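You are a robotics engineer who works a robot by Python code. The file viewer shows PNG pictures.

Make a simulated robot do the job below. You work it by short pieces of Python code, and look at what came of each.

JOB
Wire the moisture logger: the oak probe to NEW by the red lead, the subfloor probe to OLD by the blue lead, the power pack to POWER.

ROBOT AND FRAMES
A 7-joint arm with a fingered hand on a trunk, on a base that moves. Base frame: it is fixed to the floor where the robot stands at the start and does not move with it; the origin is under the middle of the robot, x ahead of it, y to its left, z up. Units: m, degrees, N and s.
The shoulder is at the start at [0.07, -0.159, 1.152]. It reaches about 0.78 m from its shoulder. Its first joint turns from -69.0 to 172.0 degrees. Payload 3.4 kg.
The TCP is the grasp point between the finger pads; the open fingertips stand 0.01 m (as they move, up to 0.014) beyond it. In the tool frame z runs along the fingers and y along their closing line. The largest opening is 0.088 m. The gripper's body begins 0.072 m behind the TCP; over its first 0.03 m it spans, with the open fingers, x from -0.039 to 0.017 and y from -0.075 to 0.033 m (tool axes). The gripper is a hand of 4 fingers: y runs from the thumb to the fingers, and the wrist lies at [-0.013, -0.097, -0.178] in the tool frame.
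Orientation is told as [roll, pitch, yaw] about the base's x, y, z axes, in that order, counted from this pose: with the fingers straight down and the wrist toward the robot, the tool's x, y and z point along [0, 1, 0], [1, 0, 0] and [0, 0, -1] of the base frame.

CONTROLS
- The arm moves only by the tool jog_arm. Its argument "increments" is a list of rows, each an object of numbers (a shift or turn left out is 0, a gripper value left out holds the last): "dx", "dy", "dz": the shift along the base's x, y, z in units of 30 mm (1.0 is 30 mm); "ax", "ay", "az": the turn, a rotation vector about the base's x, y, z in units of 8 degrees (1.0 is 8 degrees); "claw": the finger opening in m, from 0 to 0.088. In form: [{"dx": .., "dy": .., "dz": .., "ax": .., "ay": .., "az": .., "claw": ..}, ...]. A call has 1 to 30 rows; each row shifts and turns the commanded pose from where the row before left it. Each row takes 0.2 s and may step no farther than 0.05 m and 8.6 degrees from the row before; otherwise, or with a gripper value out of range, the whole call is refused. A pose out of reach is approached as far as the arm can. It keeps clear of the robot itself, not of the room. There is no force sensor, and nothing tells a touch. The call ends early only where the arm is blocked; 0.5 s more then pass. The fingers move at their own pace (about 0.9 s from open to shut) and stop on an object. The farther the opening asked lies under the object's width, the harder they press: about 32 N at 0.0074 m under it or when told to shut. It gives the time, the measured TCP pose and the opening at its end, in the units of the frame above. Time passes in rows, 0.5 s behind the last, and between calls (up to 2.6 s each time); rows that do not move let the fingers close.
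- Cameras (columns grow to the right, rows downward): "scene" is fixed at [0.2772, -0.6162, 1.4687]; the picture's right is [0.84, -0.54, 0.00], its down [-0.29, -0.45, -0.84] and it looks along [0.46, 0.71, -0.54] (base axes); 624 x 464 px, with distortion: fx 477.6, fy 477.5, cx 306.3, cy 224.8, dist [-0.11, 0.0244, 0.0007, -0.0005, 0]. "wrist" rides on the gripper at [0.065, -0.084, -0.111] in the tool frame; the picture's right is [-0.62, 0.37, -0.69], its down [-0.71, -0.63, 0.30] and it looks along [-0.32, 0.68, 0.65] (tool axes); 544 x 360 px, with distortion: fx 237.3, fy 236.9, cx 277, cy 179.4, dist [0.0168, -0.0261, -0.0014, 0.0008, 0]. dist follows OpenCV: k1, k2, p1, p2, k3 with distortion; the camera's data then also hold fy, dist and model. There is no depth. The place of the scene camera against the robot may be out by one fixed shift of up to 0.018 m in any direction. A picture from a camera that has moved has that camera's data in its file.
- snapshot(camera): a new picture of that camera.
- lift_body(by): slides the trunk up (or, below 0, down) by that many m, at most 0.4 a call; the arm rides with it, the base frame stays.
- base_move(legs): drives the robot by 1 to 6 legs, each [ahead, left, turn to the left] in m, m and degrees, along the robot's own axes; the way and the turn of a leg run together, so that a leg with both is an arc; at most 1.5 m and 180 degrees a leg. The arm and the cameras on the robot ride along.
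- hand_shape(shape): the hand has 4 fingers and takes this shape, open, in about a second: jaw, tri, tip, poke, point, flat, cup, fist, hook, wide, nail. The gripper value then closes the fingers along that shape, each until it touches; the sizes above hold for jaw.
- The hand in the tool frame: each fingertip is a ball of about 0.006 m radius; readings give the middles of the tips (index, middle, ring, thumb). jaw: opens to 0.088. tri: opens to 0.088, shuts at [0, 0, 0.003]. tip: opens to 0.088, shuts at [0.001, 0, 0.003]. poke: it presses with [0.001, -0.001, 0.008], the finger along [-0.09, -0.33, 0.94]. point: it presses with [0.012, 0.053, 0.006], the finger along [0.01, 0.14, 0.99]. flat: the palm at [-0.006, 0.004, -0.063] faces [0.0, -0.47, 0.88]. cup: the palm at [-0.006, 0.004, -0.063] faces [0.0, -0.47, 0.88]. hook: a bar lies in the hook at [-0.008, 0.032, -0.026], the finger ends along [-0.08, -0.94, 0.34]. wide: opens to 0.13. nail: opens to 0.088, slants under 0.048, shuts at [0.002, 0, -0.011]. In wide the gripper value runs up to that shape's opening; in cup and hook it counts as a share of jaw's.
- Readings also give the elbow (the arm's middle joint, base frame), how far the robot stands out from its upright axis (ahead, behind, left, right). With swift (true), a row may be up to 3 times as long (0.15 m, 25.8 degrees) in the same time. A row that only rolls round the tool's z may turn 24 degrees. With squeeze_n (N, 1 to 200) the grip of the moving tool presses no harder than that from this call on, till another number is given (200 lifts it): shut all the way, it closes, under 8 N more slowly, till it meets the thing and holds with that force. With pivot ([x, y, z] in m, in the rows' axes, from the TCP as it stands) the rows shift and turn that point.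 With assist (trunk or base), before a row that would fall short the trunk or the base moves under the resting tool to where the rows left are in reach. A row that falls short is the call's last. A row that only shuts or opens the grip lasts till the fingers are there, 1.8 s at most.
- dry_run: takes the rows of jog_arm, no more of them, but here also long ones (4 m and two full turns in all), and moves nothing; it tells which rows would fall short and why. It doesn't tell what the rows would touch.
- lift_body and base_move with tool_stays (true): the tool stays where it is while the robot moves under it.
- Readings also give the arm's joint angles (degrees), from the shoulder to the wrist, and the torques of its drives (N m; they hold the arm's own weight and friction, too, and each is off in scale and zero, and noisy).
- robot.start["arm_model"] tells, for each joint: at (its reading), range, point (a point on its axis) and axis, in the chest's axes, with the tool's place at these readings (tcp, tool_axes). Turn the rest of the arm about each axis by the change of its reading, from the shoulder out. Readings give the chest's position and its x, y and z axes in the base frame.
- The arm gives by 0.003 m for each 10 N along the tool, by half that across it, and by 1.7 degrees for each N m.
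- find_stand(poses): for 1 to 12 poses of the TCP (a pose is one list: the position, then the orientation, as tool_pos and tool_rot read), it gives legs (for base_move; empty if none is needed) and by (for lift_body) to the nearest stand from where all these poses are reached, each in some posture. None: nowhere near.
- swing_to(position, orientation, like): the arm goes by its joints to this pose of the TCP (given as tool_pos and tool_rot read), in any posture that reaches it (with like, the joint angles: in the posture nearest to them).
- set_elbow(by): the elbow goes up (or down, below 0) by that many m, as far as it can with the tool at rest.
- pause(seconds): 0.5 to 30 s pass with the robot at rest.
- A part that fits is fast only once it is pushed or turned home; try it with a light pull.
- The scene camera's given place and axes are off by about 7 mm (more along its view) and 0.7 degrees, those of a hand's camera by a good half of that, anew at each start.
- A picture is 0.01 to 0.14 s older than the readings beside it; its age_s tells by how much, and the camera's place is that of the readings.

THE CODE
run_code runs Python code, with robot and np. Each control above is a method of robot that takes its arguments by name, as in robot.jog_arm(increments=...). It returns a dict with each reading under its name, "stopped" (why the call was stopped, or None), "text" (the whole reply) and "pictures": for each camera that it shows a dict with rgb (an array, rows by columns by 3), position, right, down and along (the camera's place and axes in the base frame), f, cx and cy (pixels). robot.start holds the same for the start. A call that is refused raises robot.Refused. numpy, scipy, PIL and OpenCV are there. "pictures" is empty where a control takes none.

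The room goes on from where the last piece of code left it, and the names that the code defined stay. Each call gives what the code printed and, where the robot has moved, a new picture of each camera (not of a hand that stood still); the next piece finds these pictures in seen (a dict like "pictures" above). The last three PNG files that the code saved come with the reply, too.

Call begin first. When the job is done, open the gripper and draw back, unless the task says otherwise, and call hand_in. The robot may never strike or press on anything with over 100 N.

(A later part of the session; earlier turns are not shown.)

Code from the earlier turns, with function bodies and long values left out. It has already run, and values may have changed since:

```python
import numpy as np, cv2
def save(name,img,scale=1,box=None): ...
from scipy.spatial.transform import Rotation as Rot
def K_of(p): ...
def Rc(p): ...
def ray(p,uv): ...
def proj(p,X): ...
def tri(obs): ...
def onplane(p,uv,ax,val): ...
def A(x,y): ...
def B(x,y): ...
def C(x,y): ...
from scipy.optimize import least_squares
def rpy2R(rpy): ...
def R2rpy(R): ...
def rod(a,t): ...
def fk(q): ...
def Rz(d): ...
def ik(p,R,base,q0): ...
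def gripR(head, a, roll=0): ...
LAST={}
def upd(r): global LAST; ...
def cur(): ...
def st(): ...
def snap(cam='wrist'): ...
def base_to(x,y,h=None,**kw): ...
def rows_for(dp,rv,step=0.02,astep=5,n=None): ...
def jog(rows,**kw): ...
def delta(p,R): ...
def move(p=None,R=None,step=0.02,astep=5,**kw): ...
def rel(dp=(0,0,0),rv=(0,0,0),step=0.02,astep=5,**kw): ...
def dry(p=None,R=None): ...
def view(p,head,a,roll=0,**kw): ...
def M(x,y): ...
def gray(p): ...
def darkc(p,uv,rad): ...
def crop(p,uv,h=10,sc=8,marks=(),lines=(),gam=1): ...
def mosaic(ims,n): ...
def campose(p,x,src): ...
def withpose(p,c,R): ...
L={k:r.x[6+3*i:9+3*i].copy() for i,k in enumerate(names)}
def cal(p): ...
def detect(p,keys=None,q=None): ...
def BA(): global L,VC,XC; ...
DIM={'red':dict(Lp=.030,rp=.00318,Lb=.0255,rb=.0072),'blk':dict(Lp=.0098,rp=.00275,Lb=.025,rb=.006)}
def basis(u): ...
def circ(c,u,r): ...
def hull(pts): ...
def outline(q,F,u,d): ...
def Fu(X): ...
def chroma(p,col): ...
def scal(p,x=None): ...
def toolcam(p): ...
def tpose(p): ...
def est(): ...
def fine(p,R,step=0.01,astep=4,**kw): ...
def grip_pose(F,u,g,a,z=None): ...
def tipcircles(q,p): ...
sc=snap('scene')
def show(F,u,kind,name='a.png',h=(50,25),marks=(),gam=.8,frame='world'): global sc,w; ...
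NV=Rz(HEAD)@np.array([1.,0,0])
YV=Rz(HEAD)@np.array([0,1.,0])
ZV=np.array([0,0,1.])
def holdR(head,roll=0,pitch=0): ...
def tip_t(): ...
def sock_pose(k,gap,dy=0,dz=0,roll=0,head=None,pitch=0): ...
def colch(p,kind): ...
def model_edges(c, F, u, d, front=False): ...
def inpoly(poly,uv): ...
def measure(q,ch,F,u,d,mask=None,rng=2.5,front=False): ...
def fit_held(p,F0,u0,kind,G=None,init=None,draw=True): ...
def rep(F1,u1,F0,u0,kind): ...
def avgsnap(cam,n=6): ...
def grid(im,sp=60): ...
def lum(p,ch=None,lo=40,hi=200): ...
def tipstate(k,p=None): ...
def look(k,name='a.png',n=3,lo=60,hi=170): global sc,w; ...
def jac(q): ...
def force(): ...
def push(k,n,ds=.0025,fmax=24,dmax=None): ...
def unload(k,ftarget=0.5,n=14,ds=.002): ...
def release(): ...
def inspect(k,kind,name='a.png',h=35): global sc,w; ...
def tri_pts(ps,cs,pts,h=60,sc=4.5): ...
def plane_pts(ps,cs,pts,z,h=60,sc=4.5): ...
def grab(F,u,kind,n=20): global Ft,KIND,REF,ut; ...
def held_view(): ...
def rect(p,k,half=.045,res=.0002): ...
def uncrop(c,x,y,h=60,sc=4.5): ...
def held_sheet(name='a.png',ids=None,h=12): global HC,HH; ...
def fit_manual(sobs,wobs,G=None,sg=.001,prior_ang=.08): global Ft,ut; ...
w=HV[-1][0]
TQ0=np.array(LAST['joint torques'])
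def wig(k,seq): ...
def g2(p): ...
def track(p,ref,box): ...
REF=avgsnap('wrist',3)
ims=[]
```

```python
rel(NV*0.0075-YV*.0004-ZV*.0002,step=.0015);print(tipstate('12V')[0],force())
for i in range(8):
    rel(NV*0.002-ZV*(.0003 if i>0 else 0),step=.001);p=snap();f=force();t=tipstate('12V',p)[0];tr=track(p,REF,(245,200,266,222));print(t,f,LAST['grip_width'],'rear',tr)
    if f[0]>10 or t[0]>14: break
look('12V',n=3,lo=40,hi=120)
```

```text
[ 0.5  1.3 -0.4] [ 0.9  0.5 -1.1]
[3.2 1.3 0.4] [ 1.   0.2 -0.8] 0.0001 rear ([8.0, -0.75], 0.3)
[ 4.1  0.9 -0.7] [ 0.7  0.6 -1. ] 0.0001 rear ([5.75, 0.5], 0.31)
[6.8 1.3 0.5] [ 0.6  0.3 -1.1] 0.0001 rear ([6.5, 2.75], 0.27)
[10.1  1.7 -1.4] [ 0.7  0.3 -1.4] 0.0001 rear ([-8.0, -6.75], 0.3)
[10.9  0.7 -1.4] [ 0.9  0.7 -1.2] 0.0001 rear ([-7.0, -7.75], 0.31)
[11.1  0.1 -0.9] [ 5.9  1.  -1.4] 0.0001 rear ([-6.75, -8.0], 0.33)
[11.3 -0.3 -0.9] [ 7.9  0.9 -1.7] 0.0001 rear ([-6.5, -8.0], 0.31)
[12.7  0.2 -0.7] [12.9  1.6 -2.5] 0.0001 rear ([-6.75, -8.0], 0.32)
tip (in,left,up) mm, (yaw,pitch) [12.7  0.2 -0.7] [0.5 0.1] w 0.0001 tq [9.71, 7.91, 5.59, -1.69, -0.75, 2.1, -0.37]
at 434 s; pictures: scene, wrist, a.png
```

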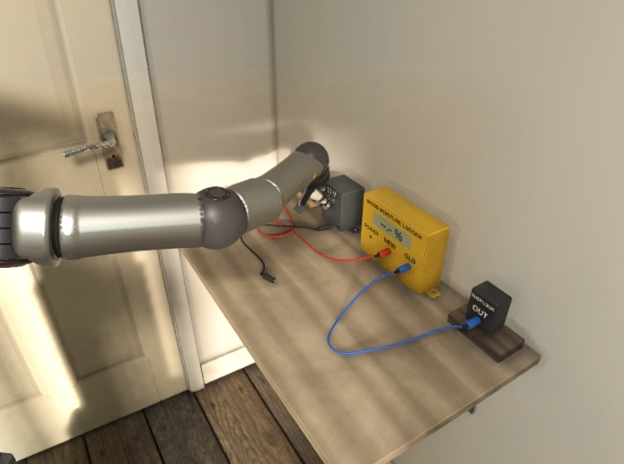

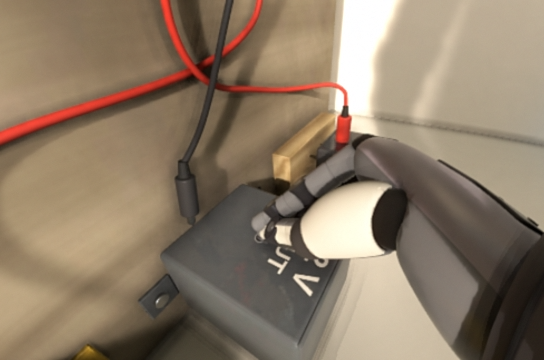

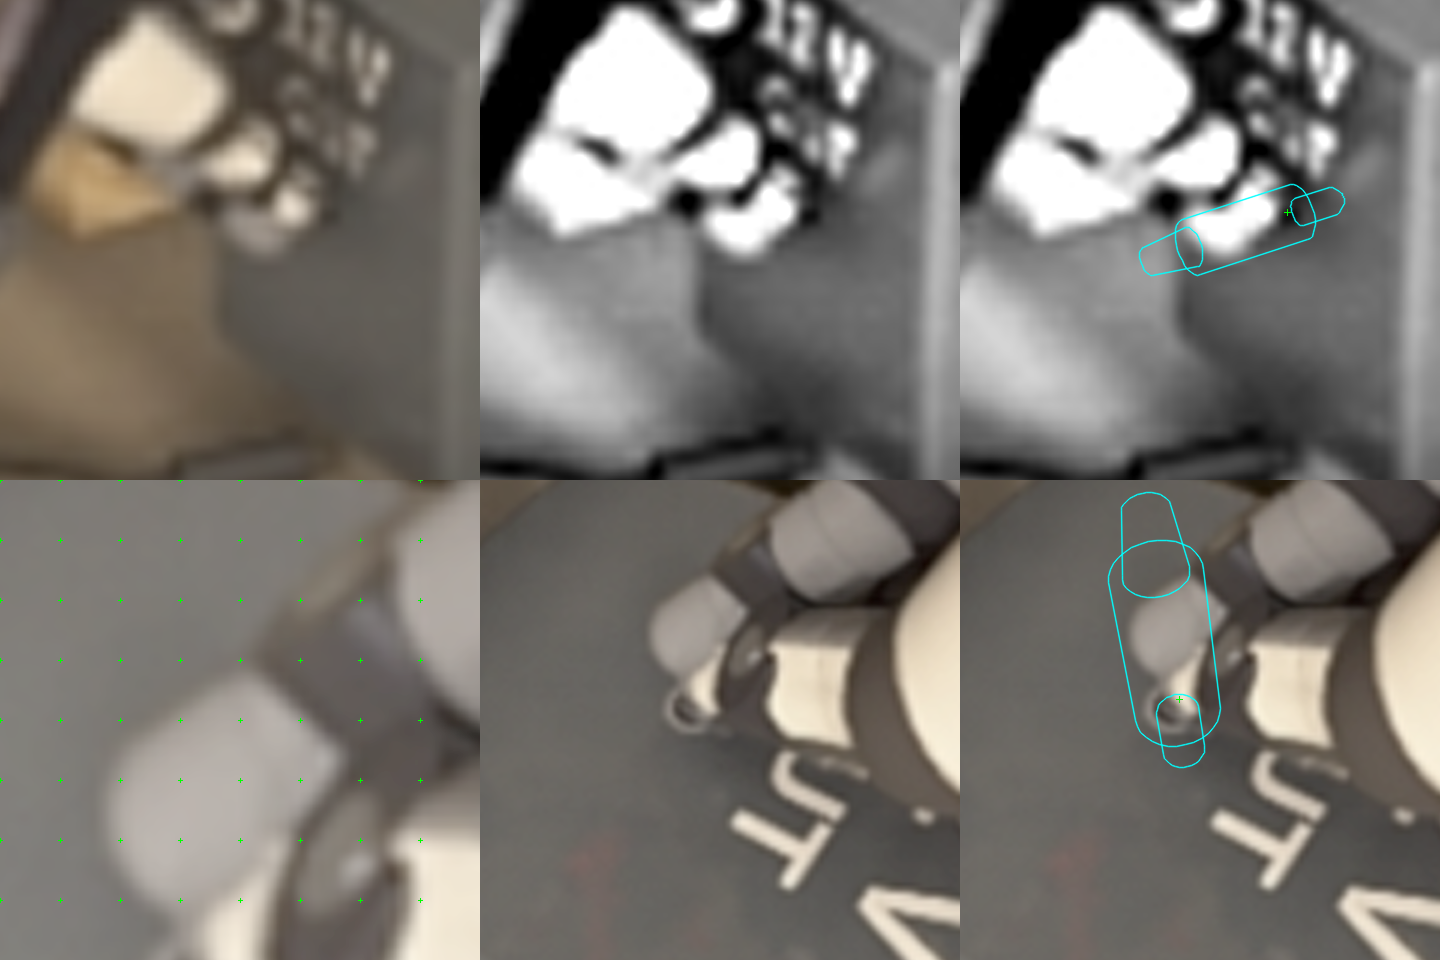

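```python
print(LAST['fingertips'])
rel(-NV*0.03,step=.004);rel([-0.02,0,0.05],step=.012);jog([{'claw':0.026},{},{}]);st()
move([0.82,0.14,0.98],gripR(-45,15,-25),step=.015);w1=snap();st()
move([0.80,0.11,0.96],gripR(-10,25,-10),step=.015);w2=snap();st()
CR={};ims=[]
for i,p in enumerate((w1,w2)):
    q=cal(p);CR[i]=np.round(proj(q,[0.84,0.15,0.856]))
    ims.append(crop(q,CR[i],h=80,sc=4.5,gam=.7))
save('b.png',mosaic(ims,2))
```

```text
[[0.0018, -0.0006, 0.0017], [-0.0063, -0.0027, -0.039], [-0.0214, -0.0056, -0.0468], [-0.0052, -0.0017, 0.0021]]
t 441.0 pos [0.8144, 0.1694, 0.9529] rot [-35.6, 10.1, 92.6] w 0.0254 q [60.9, 84.1, 118.6, 76.2, -90.4, -47.1, -62.7] elbow [0.4984, -0.0901, 1.1274] stop None
t 444.7 pos [0.8216, 0.1419, 0.9792] rot [-15.0, 25.0, 45.0] w 0.0254 q [85.2, 59.3, 113.3, 38.5, -115.5, -84.5, -21.6] elbow [0.5242, 0.0264, 1.1366] stop None
t 447.0 pos [0.7984, 0.1083, 0.961] rot [-24.7, 10.0, 79.6] w 0.0254 q [64.1, 90.7, 116.1, 78.1, -88.4, -55.1, -48.6] elbow [0.4866, -0.1186, 1.1427] stop None
at 447 s; pictures: scene, wrist, b.png
```

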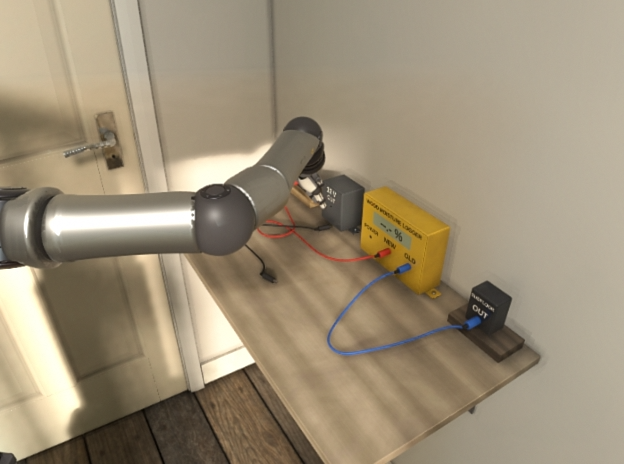

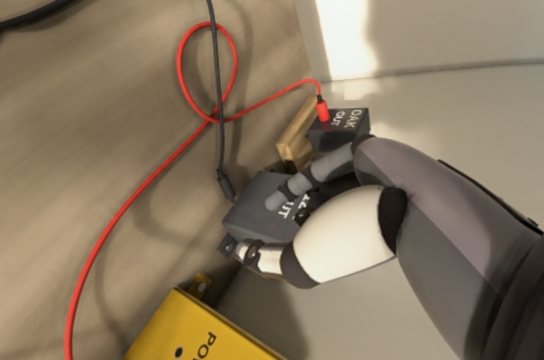

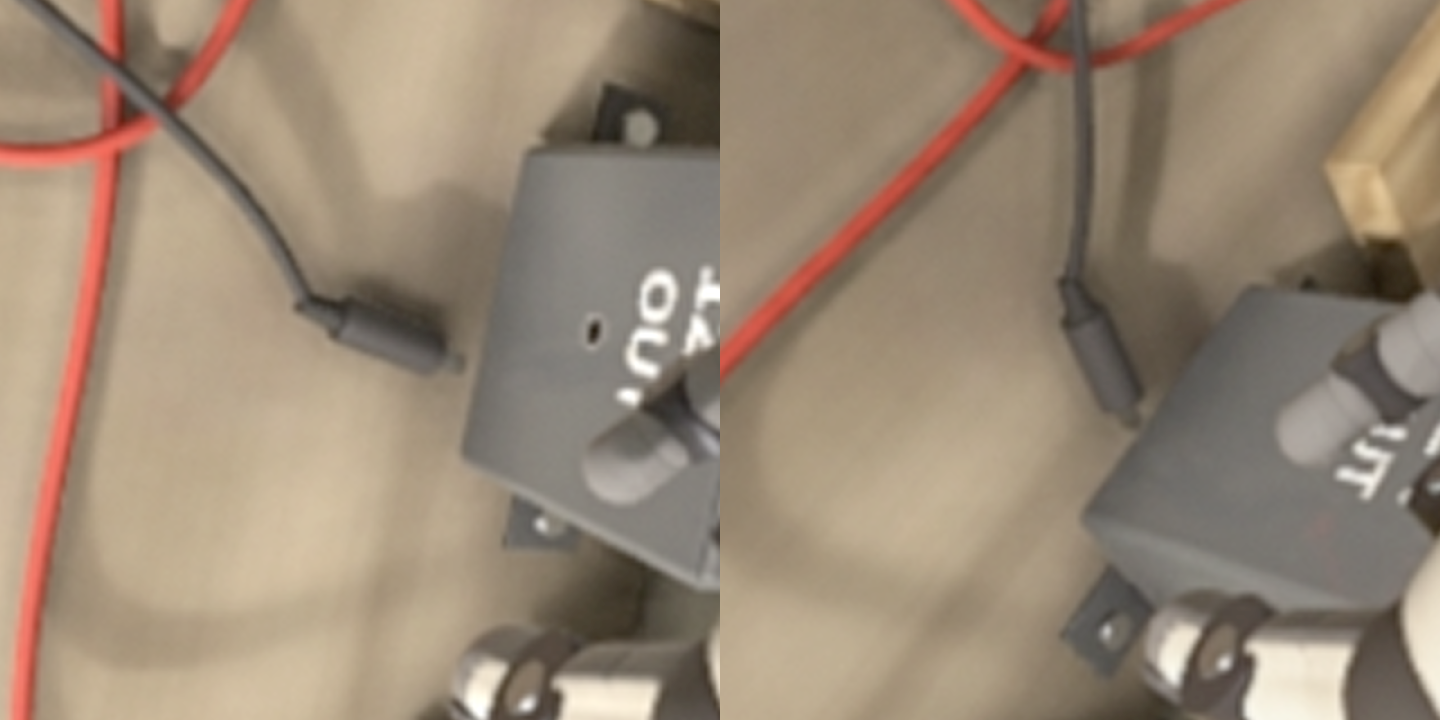

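```python
st()
X=plane_pts((w1,w2),CR,[[(465,365),(1135,427)],[(440,357),(1124,402)],[(340,320),(1086,320)],[(300,302),(1070,285)]],0.8560,80,4.5)
u=X[0]-X[3];u[2]=0;u/=np.linalg.norm(u);F=(X[1]+X[2]+u*.025)/2;print(F,u,'tip gap',(L['12V']-X[0])@NV)
gp,gR=grip_pose(F,u,0.016,44,0.8565);print(gp,R2rpy(gR))
dry(gp,gR)
jog([{'claw':0.023},{}])
move(gp+[-0.01,0,0.06],gR,step=.015);st()
fine(gp+[0,0,0.02],gR,step=.008);st()
show(F,u,'blk',gam=.6,h=(45,20))
```

```text
t 447.0 pos [0.7984, 0.1083, 0.961] rot [-24.7, 10.0, 79.6] w 0.0254 q [64.1, 90.7, 116.1, 78.1, -88.4, -55.1, -48.6] elbow [0.4866, -0.1186, 1.1427] stop None
[0.8674 0.1513 0.8662 0.1498]
[0.8601 0.1525 0.8583 0.1518]
[0.8332 0.1581 0.8336 0.1573]
[0.8233 0.1609 0.8239 0.1595]
[0.8585 0.1522 0.856 ] [ 0.976  -0.2176  0.    ] tip gap 0.004775324114611218
[0.8416 0.1567 0.8585] [-44.       0.      77.4303]
every row is in reach
fingertips at the last pose, as now bent (base frame): [[0.848, 0.176, 0.856], [0.819, 0.16, 0.892], [0.823, 0.157, 0.907], [0.84, 0.139, 0.857]]
t 449.8 pos [0.832, 0.1583, 0.9186] rot [-44.0, 0.2, 77.7] w 0.0234 q [58.2, 87.7, 107.6, 82.9, -118.8, -24.7, -22.9] elbow [0.4888, -0.1065, 1.1287] stop None
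t 451.5 pos [0.8435, 0.1557, 0.8782] rot [-44.2, -0.3, 77.5] w 0.0234 q [56.0, 83.8, 104.2, 76.5, -120.4, -18.0, -21.3] elbow [0.4949, -0.0922, 1.1132] stop None
at 451 s; pictures: scene, wrist, a.png
```

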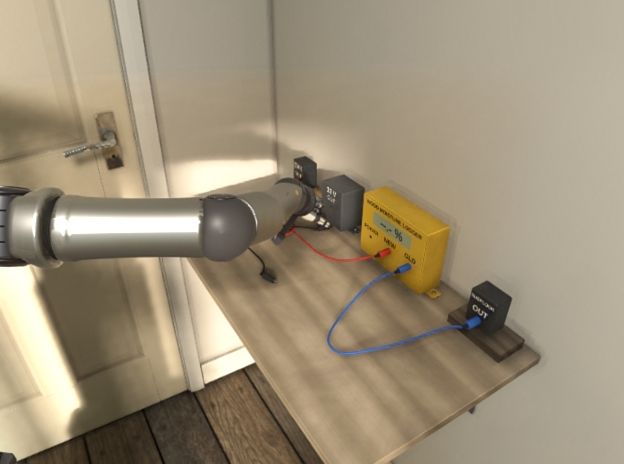

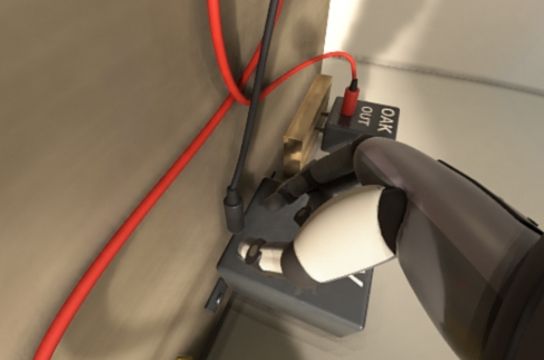

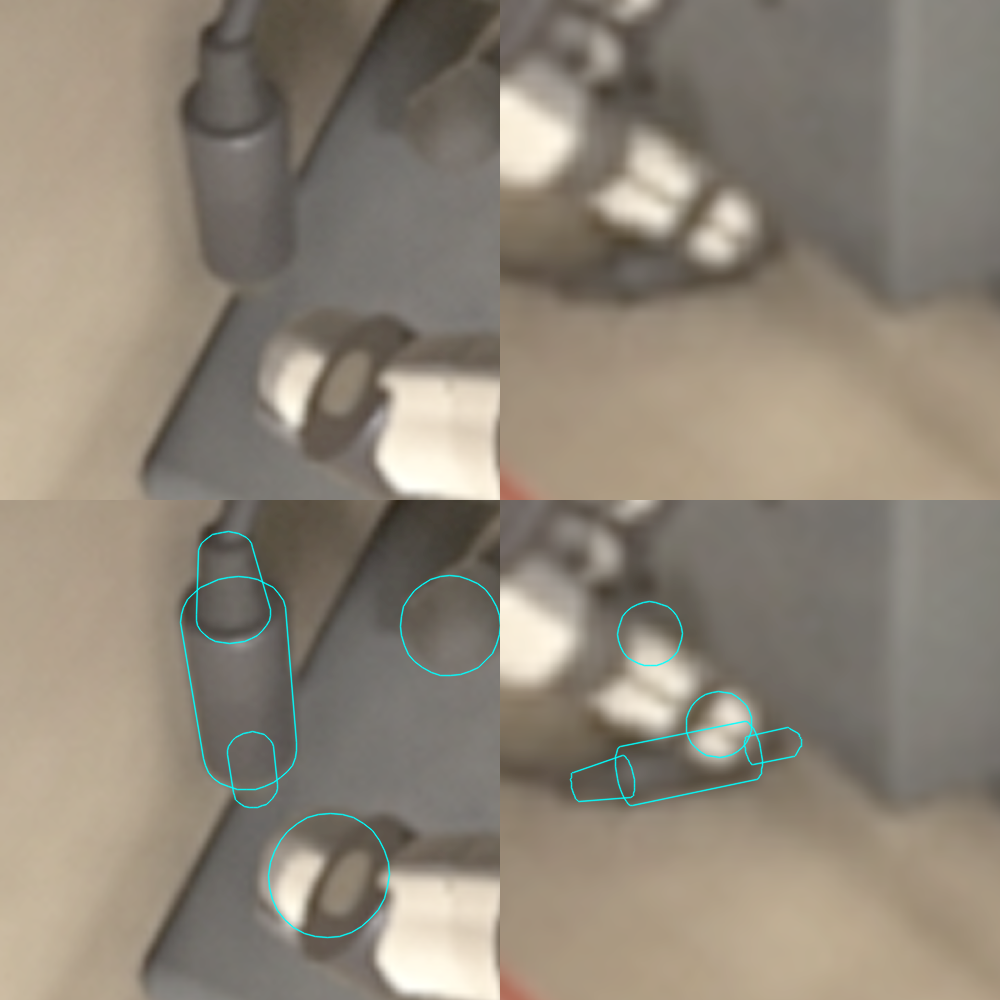

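```python
def touch_down(gp,gR,fz=-2.5):
    global TQ0
    fine(gp+[0,0,0.009],gR,step=.005);fine(gp+[0,0,0.004],gR,step=.003);st()
    TQ0=np.array(LAST['joint torques'])
    for i in range(9):
        rel([0,0,-.001]);f=force();print(est()[0],f,LAST['fingertips'][0],LAST['fingertips'][3])
        if f[2]<fz: break
touch_down(gp,gR)
show(F,u,'blk',gam=.6,h=(35,18));W_OPEN=avgsnap('wrist',3);print(gp)
```

```text
t 453.2 pos [0.8433, 0.1578, 0.862] rot [-44.0, 0.4, 77.5] w 0.0234 q [55.2, 82.1, 103.2, 74.7, -122.2, -16.9, -19.5] elbow [0.4967, -0.0866, 1.1086] stop None
[0.841  0.1583 0.8611] [-1.9 -0.7  1.1] [0.0003, 0.0173, 0.0041] [-0.0001, -0.0188, 0.002]
[0.8414 0.1562 0.8594] [-0.6 -0.3  0.3] [0.0003, 0.0173, 0.0041] [-0.0001, -0.0188, 0.002]
[0.8411 0.1567 0.8593] [-3.1 -1.7  2.1] [0.0003, 0.0173, 0.0041] [-0.0001, -0.0188, 0.002]
[0.8415 0.1573 0.8593] [-0.7 -0.7 -0.4] [0.0003, 0.0173, 0.0041] [-0.0001, -0.0188, 0.002]
[0.8416 0.1575 0.8592] [ 0.2 -0.3 -2.2] [0.0003, 0.0173, 0.0041] [-0.0001, -0.0188, 0.002]
[0.8414 0.1566 0.8587] [ 0.1 -0.1 -4. ] [0.0003, 0.0173, 0.0041] [-0.0008, -0.0186, 0.0013]
[0.8416 0.1567 0.8585]
at 456 s; pictures: scene, wrist, a.png
```

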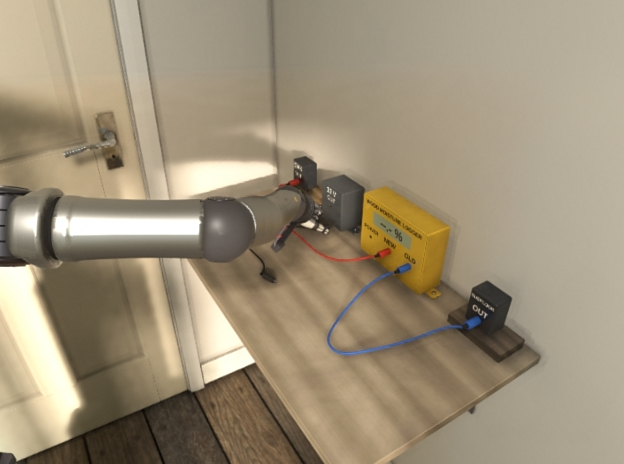

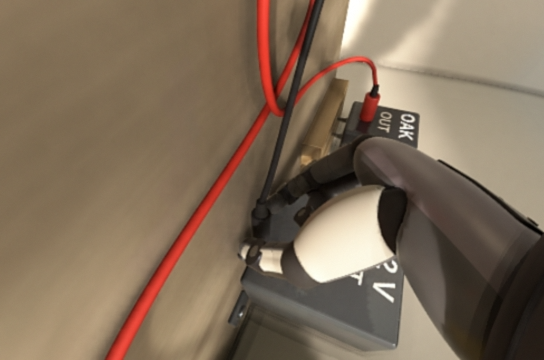

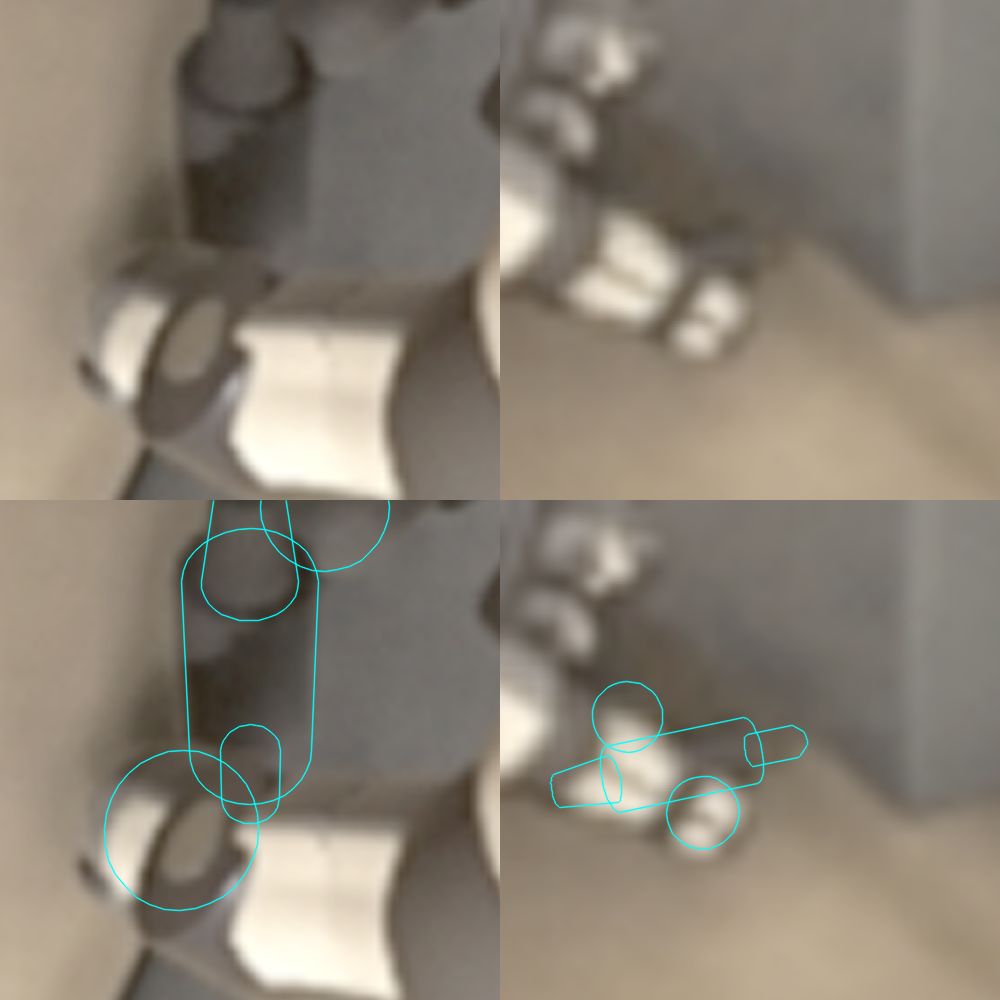

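```python
def sep(): 
    t=np.array(LAST['fingertips']);return t[0,1]-t[3,1]
jog([{'claw':0.0},{},{},{}],squeeze_n=8);print(LAST['fingertips'],sep())
if sep()>0.023: jog([{'claw':0.0},{},{}]);print(LAST['fingertips'],sep())
W_CL=avgsnap('wrist',2);tp,tR=tpose(W_CL);Ft=tR.T@(F-tp);ut=tR.T@u;KIND='blk';print(Ft,ut)
p1,R1_=sock_pose('12V',0.010,roll=-10);p0,R0_=tpose(W_CL)
rows=rows_for(np.array([-.003,0,.012]),np.zeros(3),n=2)+rows_for(p1-p0-np.array([-.003,0,.012]),Rot.from_matrix(R1_@R0_.T).as_rotvec(degrees=True),n=5)
jog(rows);st();print(LAST['fingertips'],sep())
look('12V',n=6,lo=40,hi=120)
q=toolcam(w)
save('b.png',mosaic([grid(crop(p,(262,218),h=25,sc=10,gam=.45)) for p in (W_OPEN,W_CL,w)]+[crop(p,(262,218),h=25,sc=10,gam=.45,lines=outline(q,Ft,ut,DIM['blk'])) for p in (W_OPEN,W_CL,w)],3))
```

```text
[[0.0, 0.0094, 0.0045], [-0.0071, -0.004, -0.0407], [-0.021, -0.0059, -0.0486], [0.0001, -0.0096, 0.002]] 0.019
[-0.011  -0.0016  0.0152] [-0.7183 -0.0035  0.6958]
t 459.4 pos [0.8332, 0.1714, 0.8992] rot [-44.0, 10.1, 88.3] w 0.0033 q [63.4, 82.7, 103.8, 75.9, -101.1, -29.8, -52.9] elbow [0.4987, -0.083, 1.1161] stop None
[[0.0, 0.0094, 0.0045], [-0.0076, -0.0042, -0.0471], [-0.0217, -0.0047, -0.0536], [0.0011, -0.0103, 0.0031]] 0.019700000000000002
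tip (in,left,up) mm, (yaw,pitch) [-10.8   0.1  -4.3] [-0.1 -0.1] w 0.0033 tq [7.05, 5.04, 5.62, 0.08, 0.05, 0.47, 0.03]
at 459 s; pictures: scene, wrist, a.png, b.png
```

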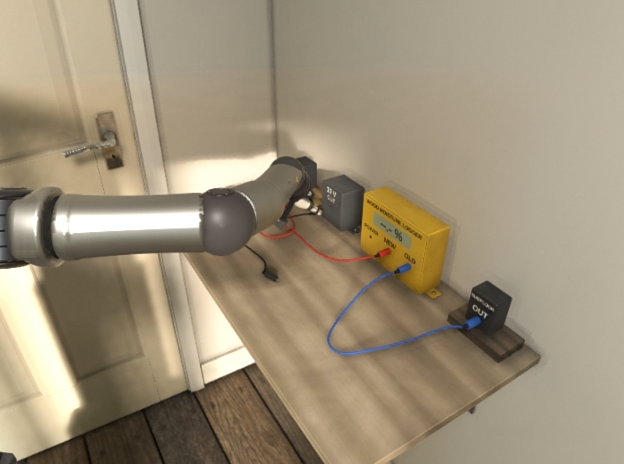

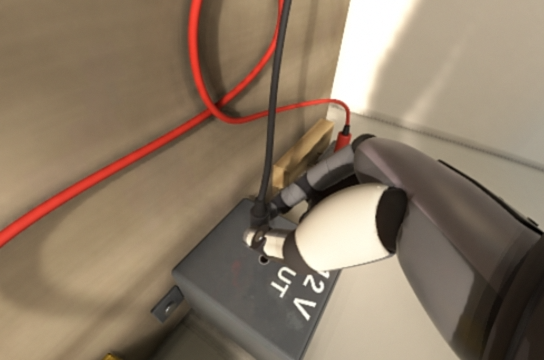

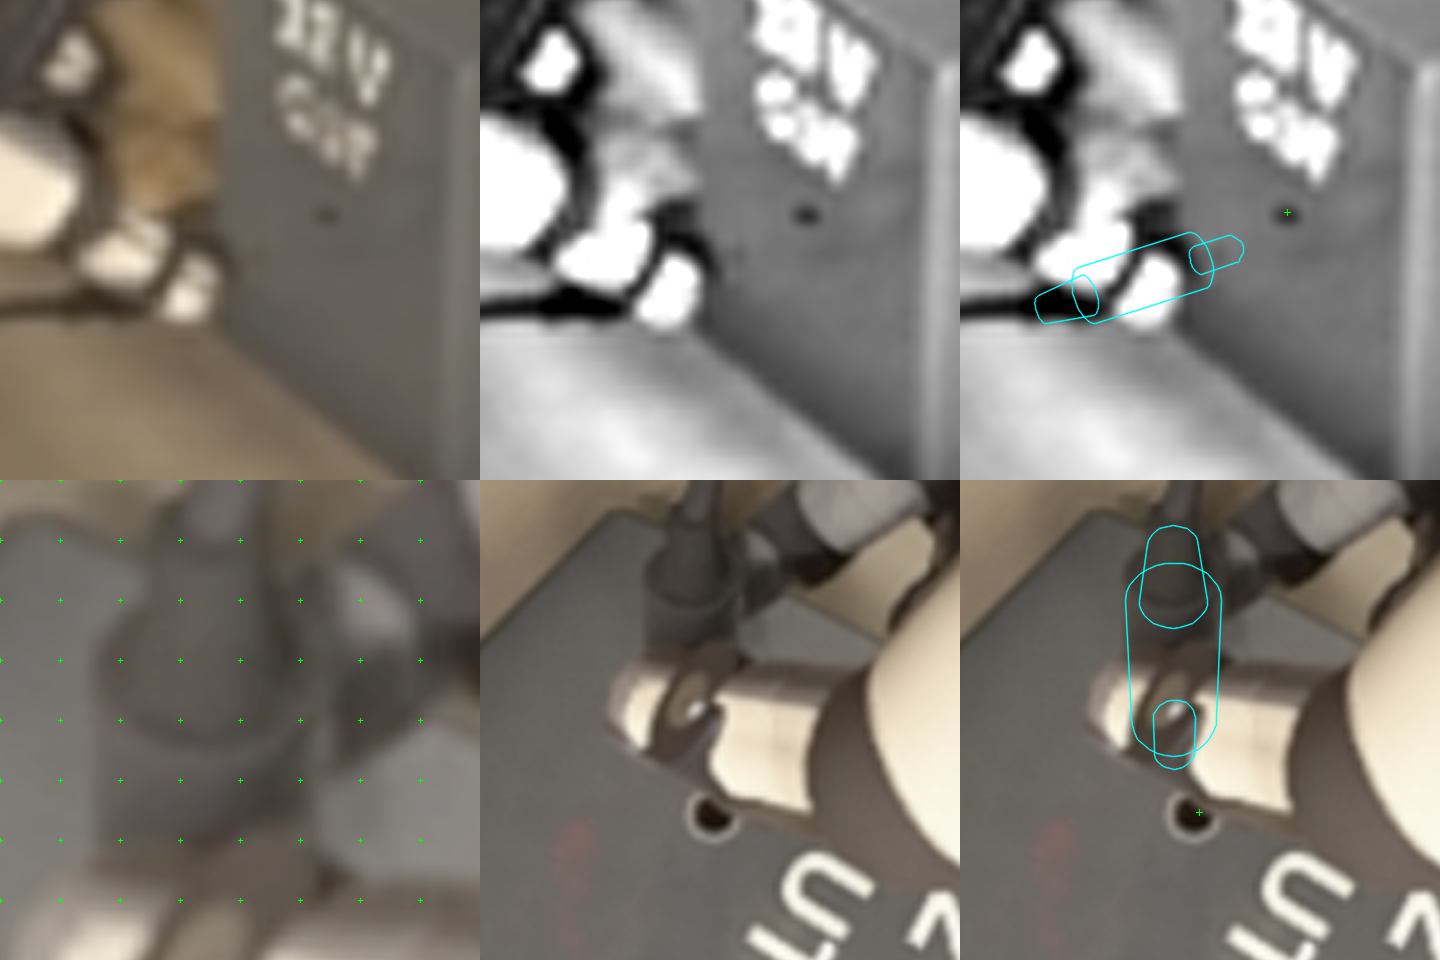

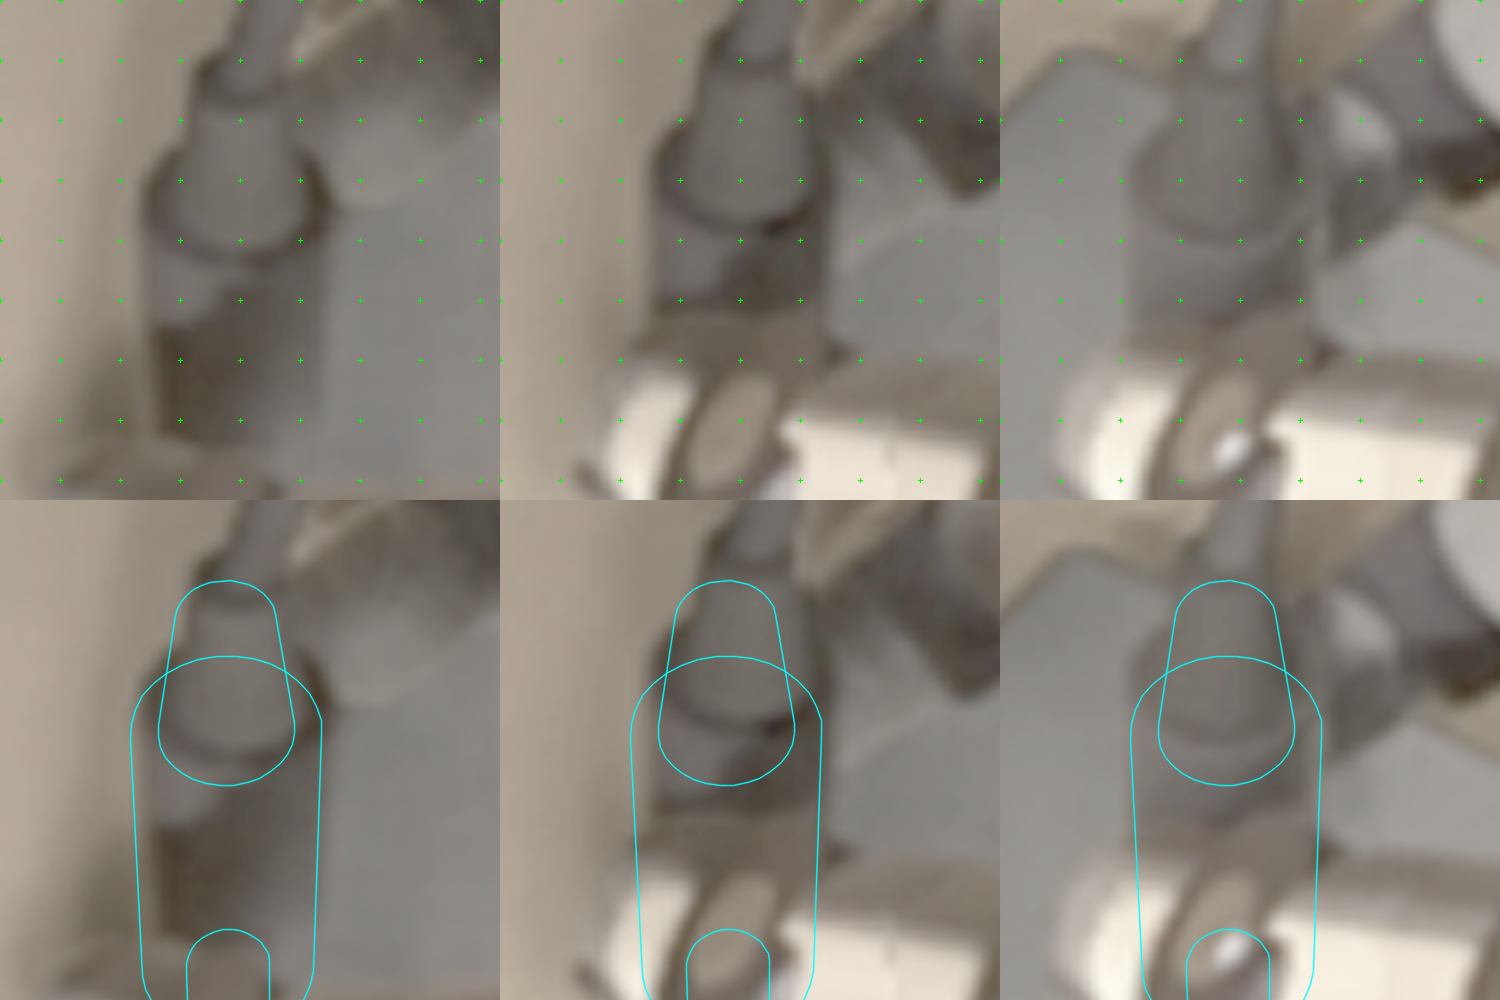

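```python
def refit_wrist(rear,relief,Gy,s_ang=.03,s_slide=.001):
    global Ft,ut
    q=toolcam(w);a,b=basis(ut);d=DIM[KIND]
    def pose(x):
        uu=ut+a*x[3]+b*x[4];return Ft+x[:3],uu/np.linalg.norm(uu)
    def f(x):
        F1,u1=pose(x);r1=proj(q,F1-u1*d['Lb']);r2=proj(q,F1-u1*(d['Lb']+.01));G=F1-u1*.016
        return np.r_[(r1-rear)/.3,(r2-r1-relief)/.4,(G[1]-Gy)/.0006,(x[:3]@ut)/s_slide,x[3:]/s_ang,x[:3]/.005]
    r=least_squares(f,np.zeros(5),x_scale=.001);F1,u1=pose(r.x);rep(F1,u1,Ft,ut,KIND);print(np.round(r.fun,1));Ft,ut=F1,u1
q=toolcam(w);m=proj(q,Ft-ut*.035)-proj(q,Ft-ut*.025);print(m)
refit_wrist(np.array([259.2,211.5]),m+np.array([.4,-.3]),-0.0004)
def hole_corr(k,p,uv):
    q=cal(p);o,d=ray(q,uv);X=o+d*((L[k]-o)@NV)/(d@NV);return L[k]-X
cor=hole_corr('12V',w,(265-48+(713-480)/5,240-48+(815-480)/5));print('cor',cor*1000)
REF=w;BOX=(249,199,270,222)
def to_mouth(k,gap,cor,p,roll):
    p0,R0_=tpose(p);p1,R1_=sock_pose(k,gap,roll=roll)
    rel(p1-p0-cor*0.7,Rot.from_matrix(R1_@R0_.T).as_rotvec(degrees=True),step=.003,astep=2)
    t=tipstate(k)[0];print('at mouth',t,sep());return t
t=to_mouth('12V',0.003,cor,w,-10);TQ0=np.array(LAST['joint torques'])
look('12V','b.png',n=4,lo=40,hi=120)
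def drive(k,first,fmax=11,dmax=14.5,n=9,sq=14):
    rel(first,step=.0015);print(tipstate(k)[0],force(),sep());raised=False
    for i in range(n):
        if sep()<0.013: print('LOST');return False
        kw={}
        if not raised and force()[0]>2.0: kw=dict(squeeze_n=sq);raised=True;print('squeeze up')
        rel(NV*0.002-ZV*(.00025 if raised else 0),step=.001,**kw);p=snap();f=force();t=tipstate(k,p)[0];print(t,f,round(sep(),4),'rear',track(p,REF,BOX),LAST['fingertips'][0],LAST['fingertips'][3])
        if f[0]>fmax or t[0]>dmax: break
    return True
if sep()>0.013: drive('12V',NV*0.005-(YV*t[1]+ZV*t[2])*0.0004)
look('12V',n=3,lo=40,hi=120)
```

```text
[ -0.0842 -11.1284]
tip shift fwd,left,up mm [-1.2  1.3 -1.5] yaw,pitch-up [-1.  -0.6]
[-0.1  0.4 -0.3 -0.1  1.  -1.2 -0.7 -0.2  0.4  0.3  0. ]
cor [0.0269 0.8325 0.5471]
at mouth [-3.3 -2.2  0.3] 0.019700000000000002
tip (in,left,up) mm, (yaw,pitch) [-3.3 -2.2  0.3] [-0.1 -0.2] w 0.0033 tq [7.32, 4.86, 5.69, -0.16, 0.14, 0.5, -0.01]
[ 2.2 -0.4  0. ] [ 2.4  0.2 -0.5] 0.019700000000000002
squeeze up
[ 4.  -0.   0.9] [ 1.3  0.4 -0.1] 0.0188 rear ([0.5, -2.5], 0.73) [0.0023, 0.0091, 0.0048] [0.0011, -0.0097, 0.002]
[5.9 0.3 0.5] [ 4.5  0.5 -0.4] 0.0183 rear ([0.75, -3.75], 0.68) [0.002, 0.0097, 0.0035] [0.0007, -0.0086, 0.002]
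[6.  1.4 0.6] [ 7.1 -0.1 -0.8] 0.0179 rear ([-0.5, -5.75], 0.53) [0.002, 0.0097, 0.0035] [0.0023, -0.0082, 0.0017]
[7.7 1.  0.6] [ 8.3 -0.8 -0.1] 0.0179 rear ([-0.75, -6.75], 0.52) [0.002, 0.0097, 0.0035] [0.0023, -0.0082, 0.0017]
[8.2 1.4 0.5] [10.7 -0.6 -0. ] 0.0178 rear ([-1.0, -8.0], 0.51) [0.002, 0.0097, 0.0035] [0.0034, -0.0081, 0.0018]
[10.2  1.6  0. ] [12.4  0.4 -3.2] 0.0168 rear ([-4.0, -8.0], 0.32) [0.002, 0.0097, 0.0035] [0.0047, -0.0071, 0.0019]
tip (in,left,up) mm, (yaw,pitch) [10.2  1.6  0. ] [ 0.  -0.4] w 0.0031 tq [7.86, 6.96, 5.58, -3.21, -0.85, 1.47, -0.31]
at 467 s; pictures: scene, wrist, b.png, a.png
```

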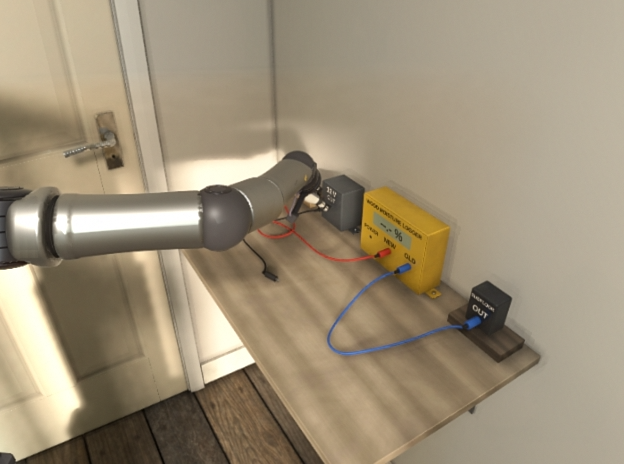

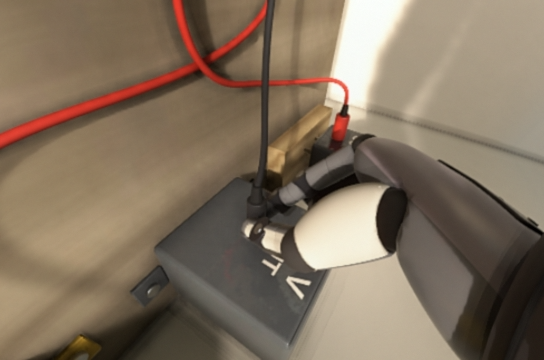

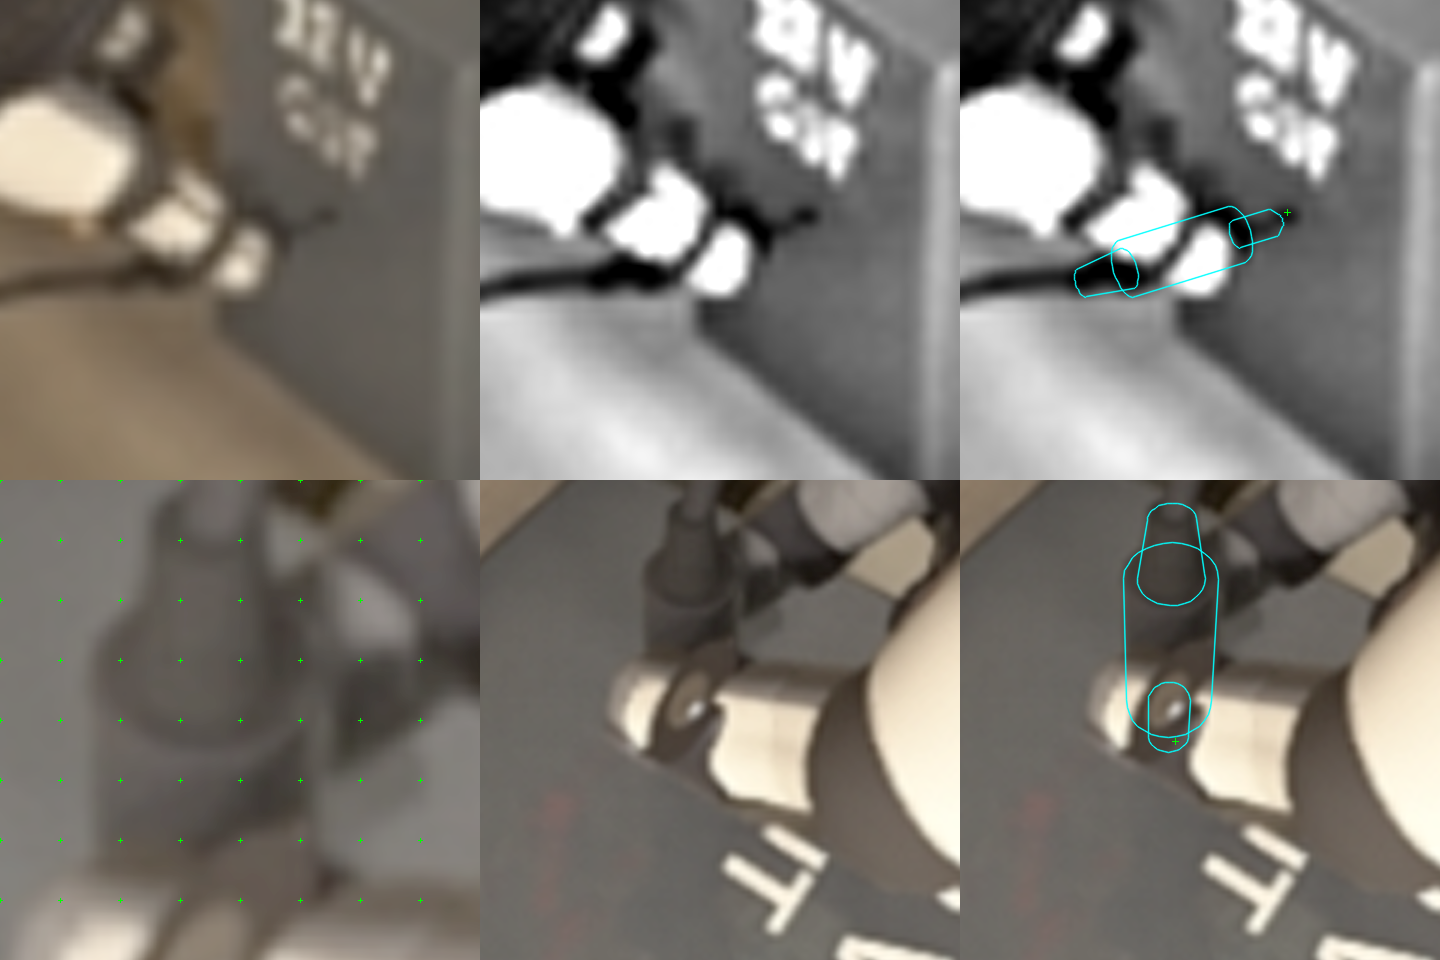

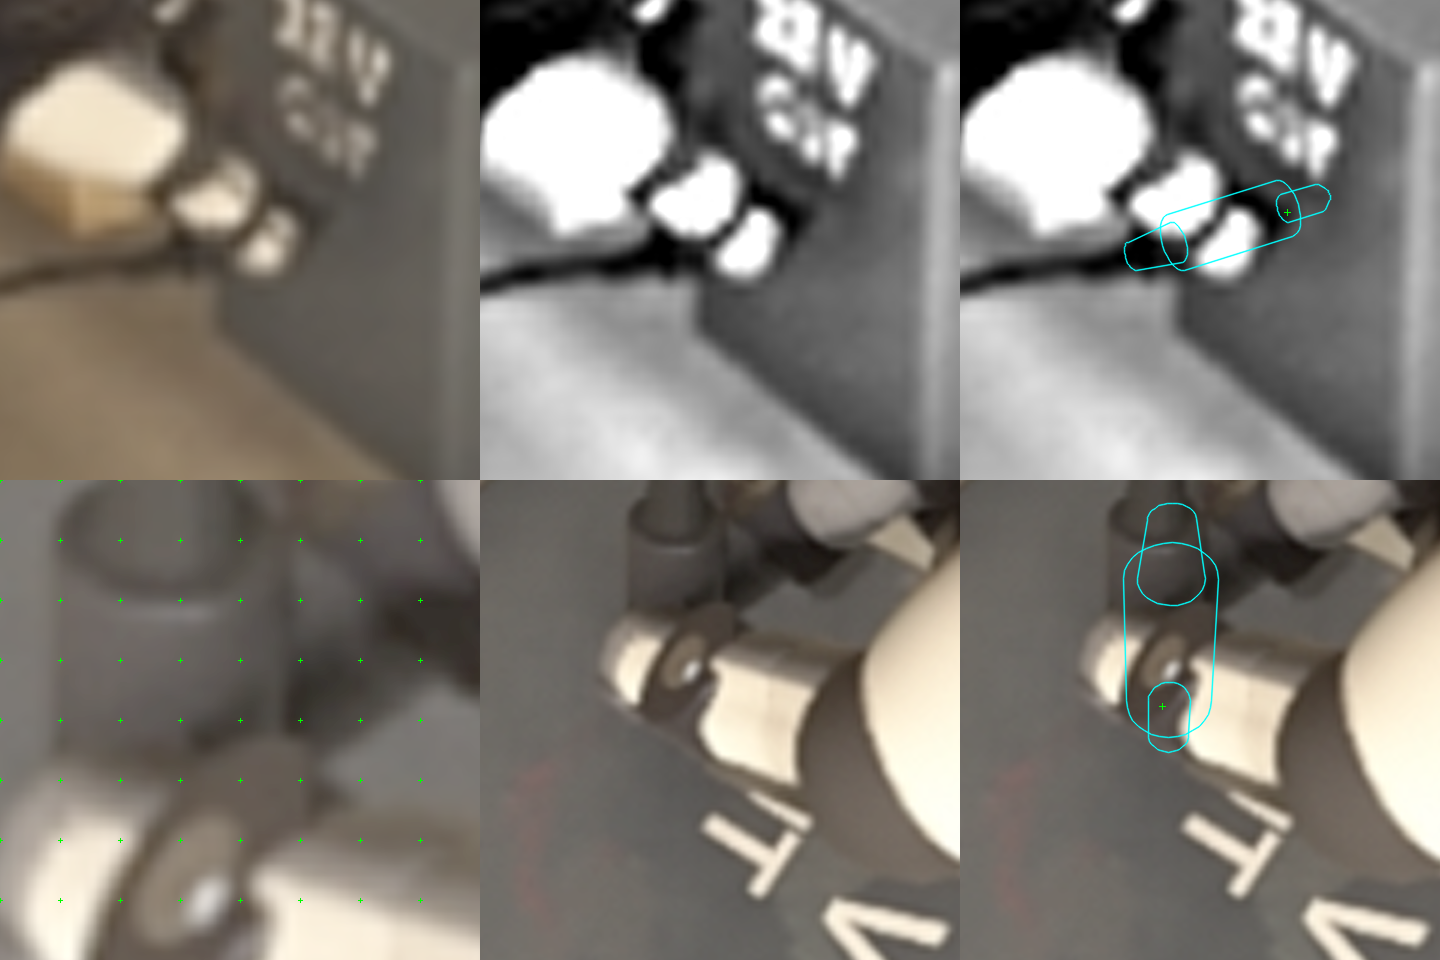

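```python
def lean(k,p,uv,Ds=(0,2,4,6,8,10)):
    q=cal(p);o,d=ray(q,uv)
    for D in Ds:
        P0=L[k]-NV*(.0348-D*1e-3);X=o+d*((P0-o)@NV)/(d@NV);e=X-L[k]
        print('depth',D,'rear left,up mm',np.round([e@YV*1e3,e@ZV*1e3],1),'width px',round(237*.0112/((X-o)@q['along']),2))
lean('12V',w,(255.75,200.4))
q=toolcam(w);print('ref width',237*.0112/((Ft-ut*.025-q['position'])@q['along']))
q=cal(w);Fw=L['12V']-NV*.006
save('b.png',mosaic([grid(crop(REF,(259,208),h=22,sc=14,gam=.5),70),grid(crop(w,(259,208),h=22,sc=14,gam=.5),70),crop(w,(259,208),h=22,sc=14,gam=.5,lines=outline(q,Fw,NV,DIM['blk']))],3))
qs=scal(sc);c=proj(qs,L['12V']-NV*.018)
save('a.png',mosaic([crop(lum(qs,lo=25,hi=110),c,h=14,sc=20),crop(lum(qs,lo=25,hi=110),c,h=14,sc=20,lines=outline(qs,Fw,NV,DIM['blk']))],2))
```

```text
depth 0 rear left,up mm [ 0.1 -1.1] width px 20.05
depth 2 rear left,up mm [ 1.5 -2.2] width px 19.65
depth 4 rear left,up mm [ 3.  -3.3] width px 19.27
depth 6 rear left,up mm [ 4.5 -4.3] width px 18.9
depth 8 rear left,up mm [ 6.  -5.4] width px 18.54
depth 10 rear left,up mm [ 7.5 -6.5] width px 18.2
ref width 18.992167135553785
at 467 s; pictures: b.png, a.png
```

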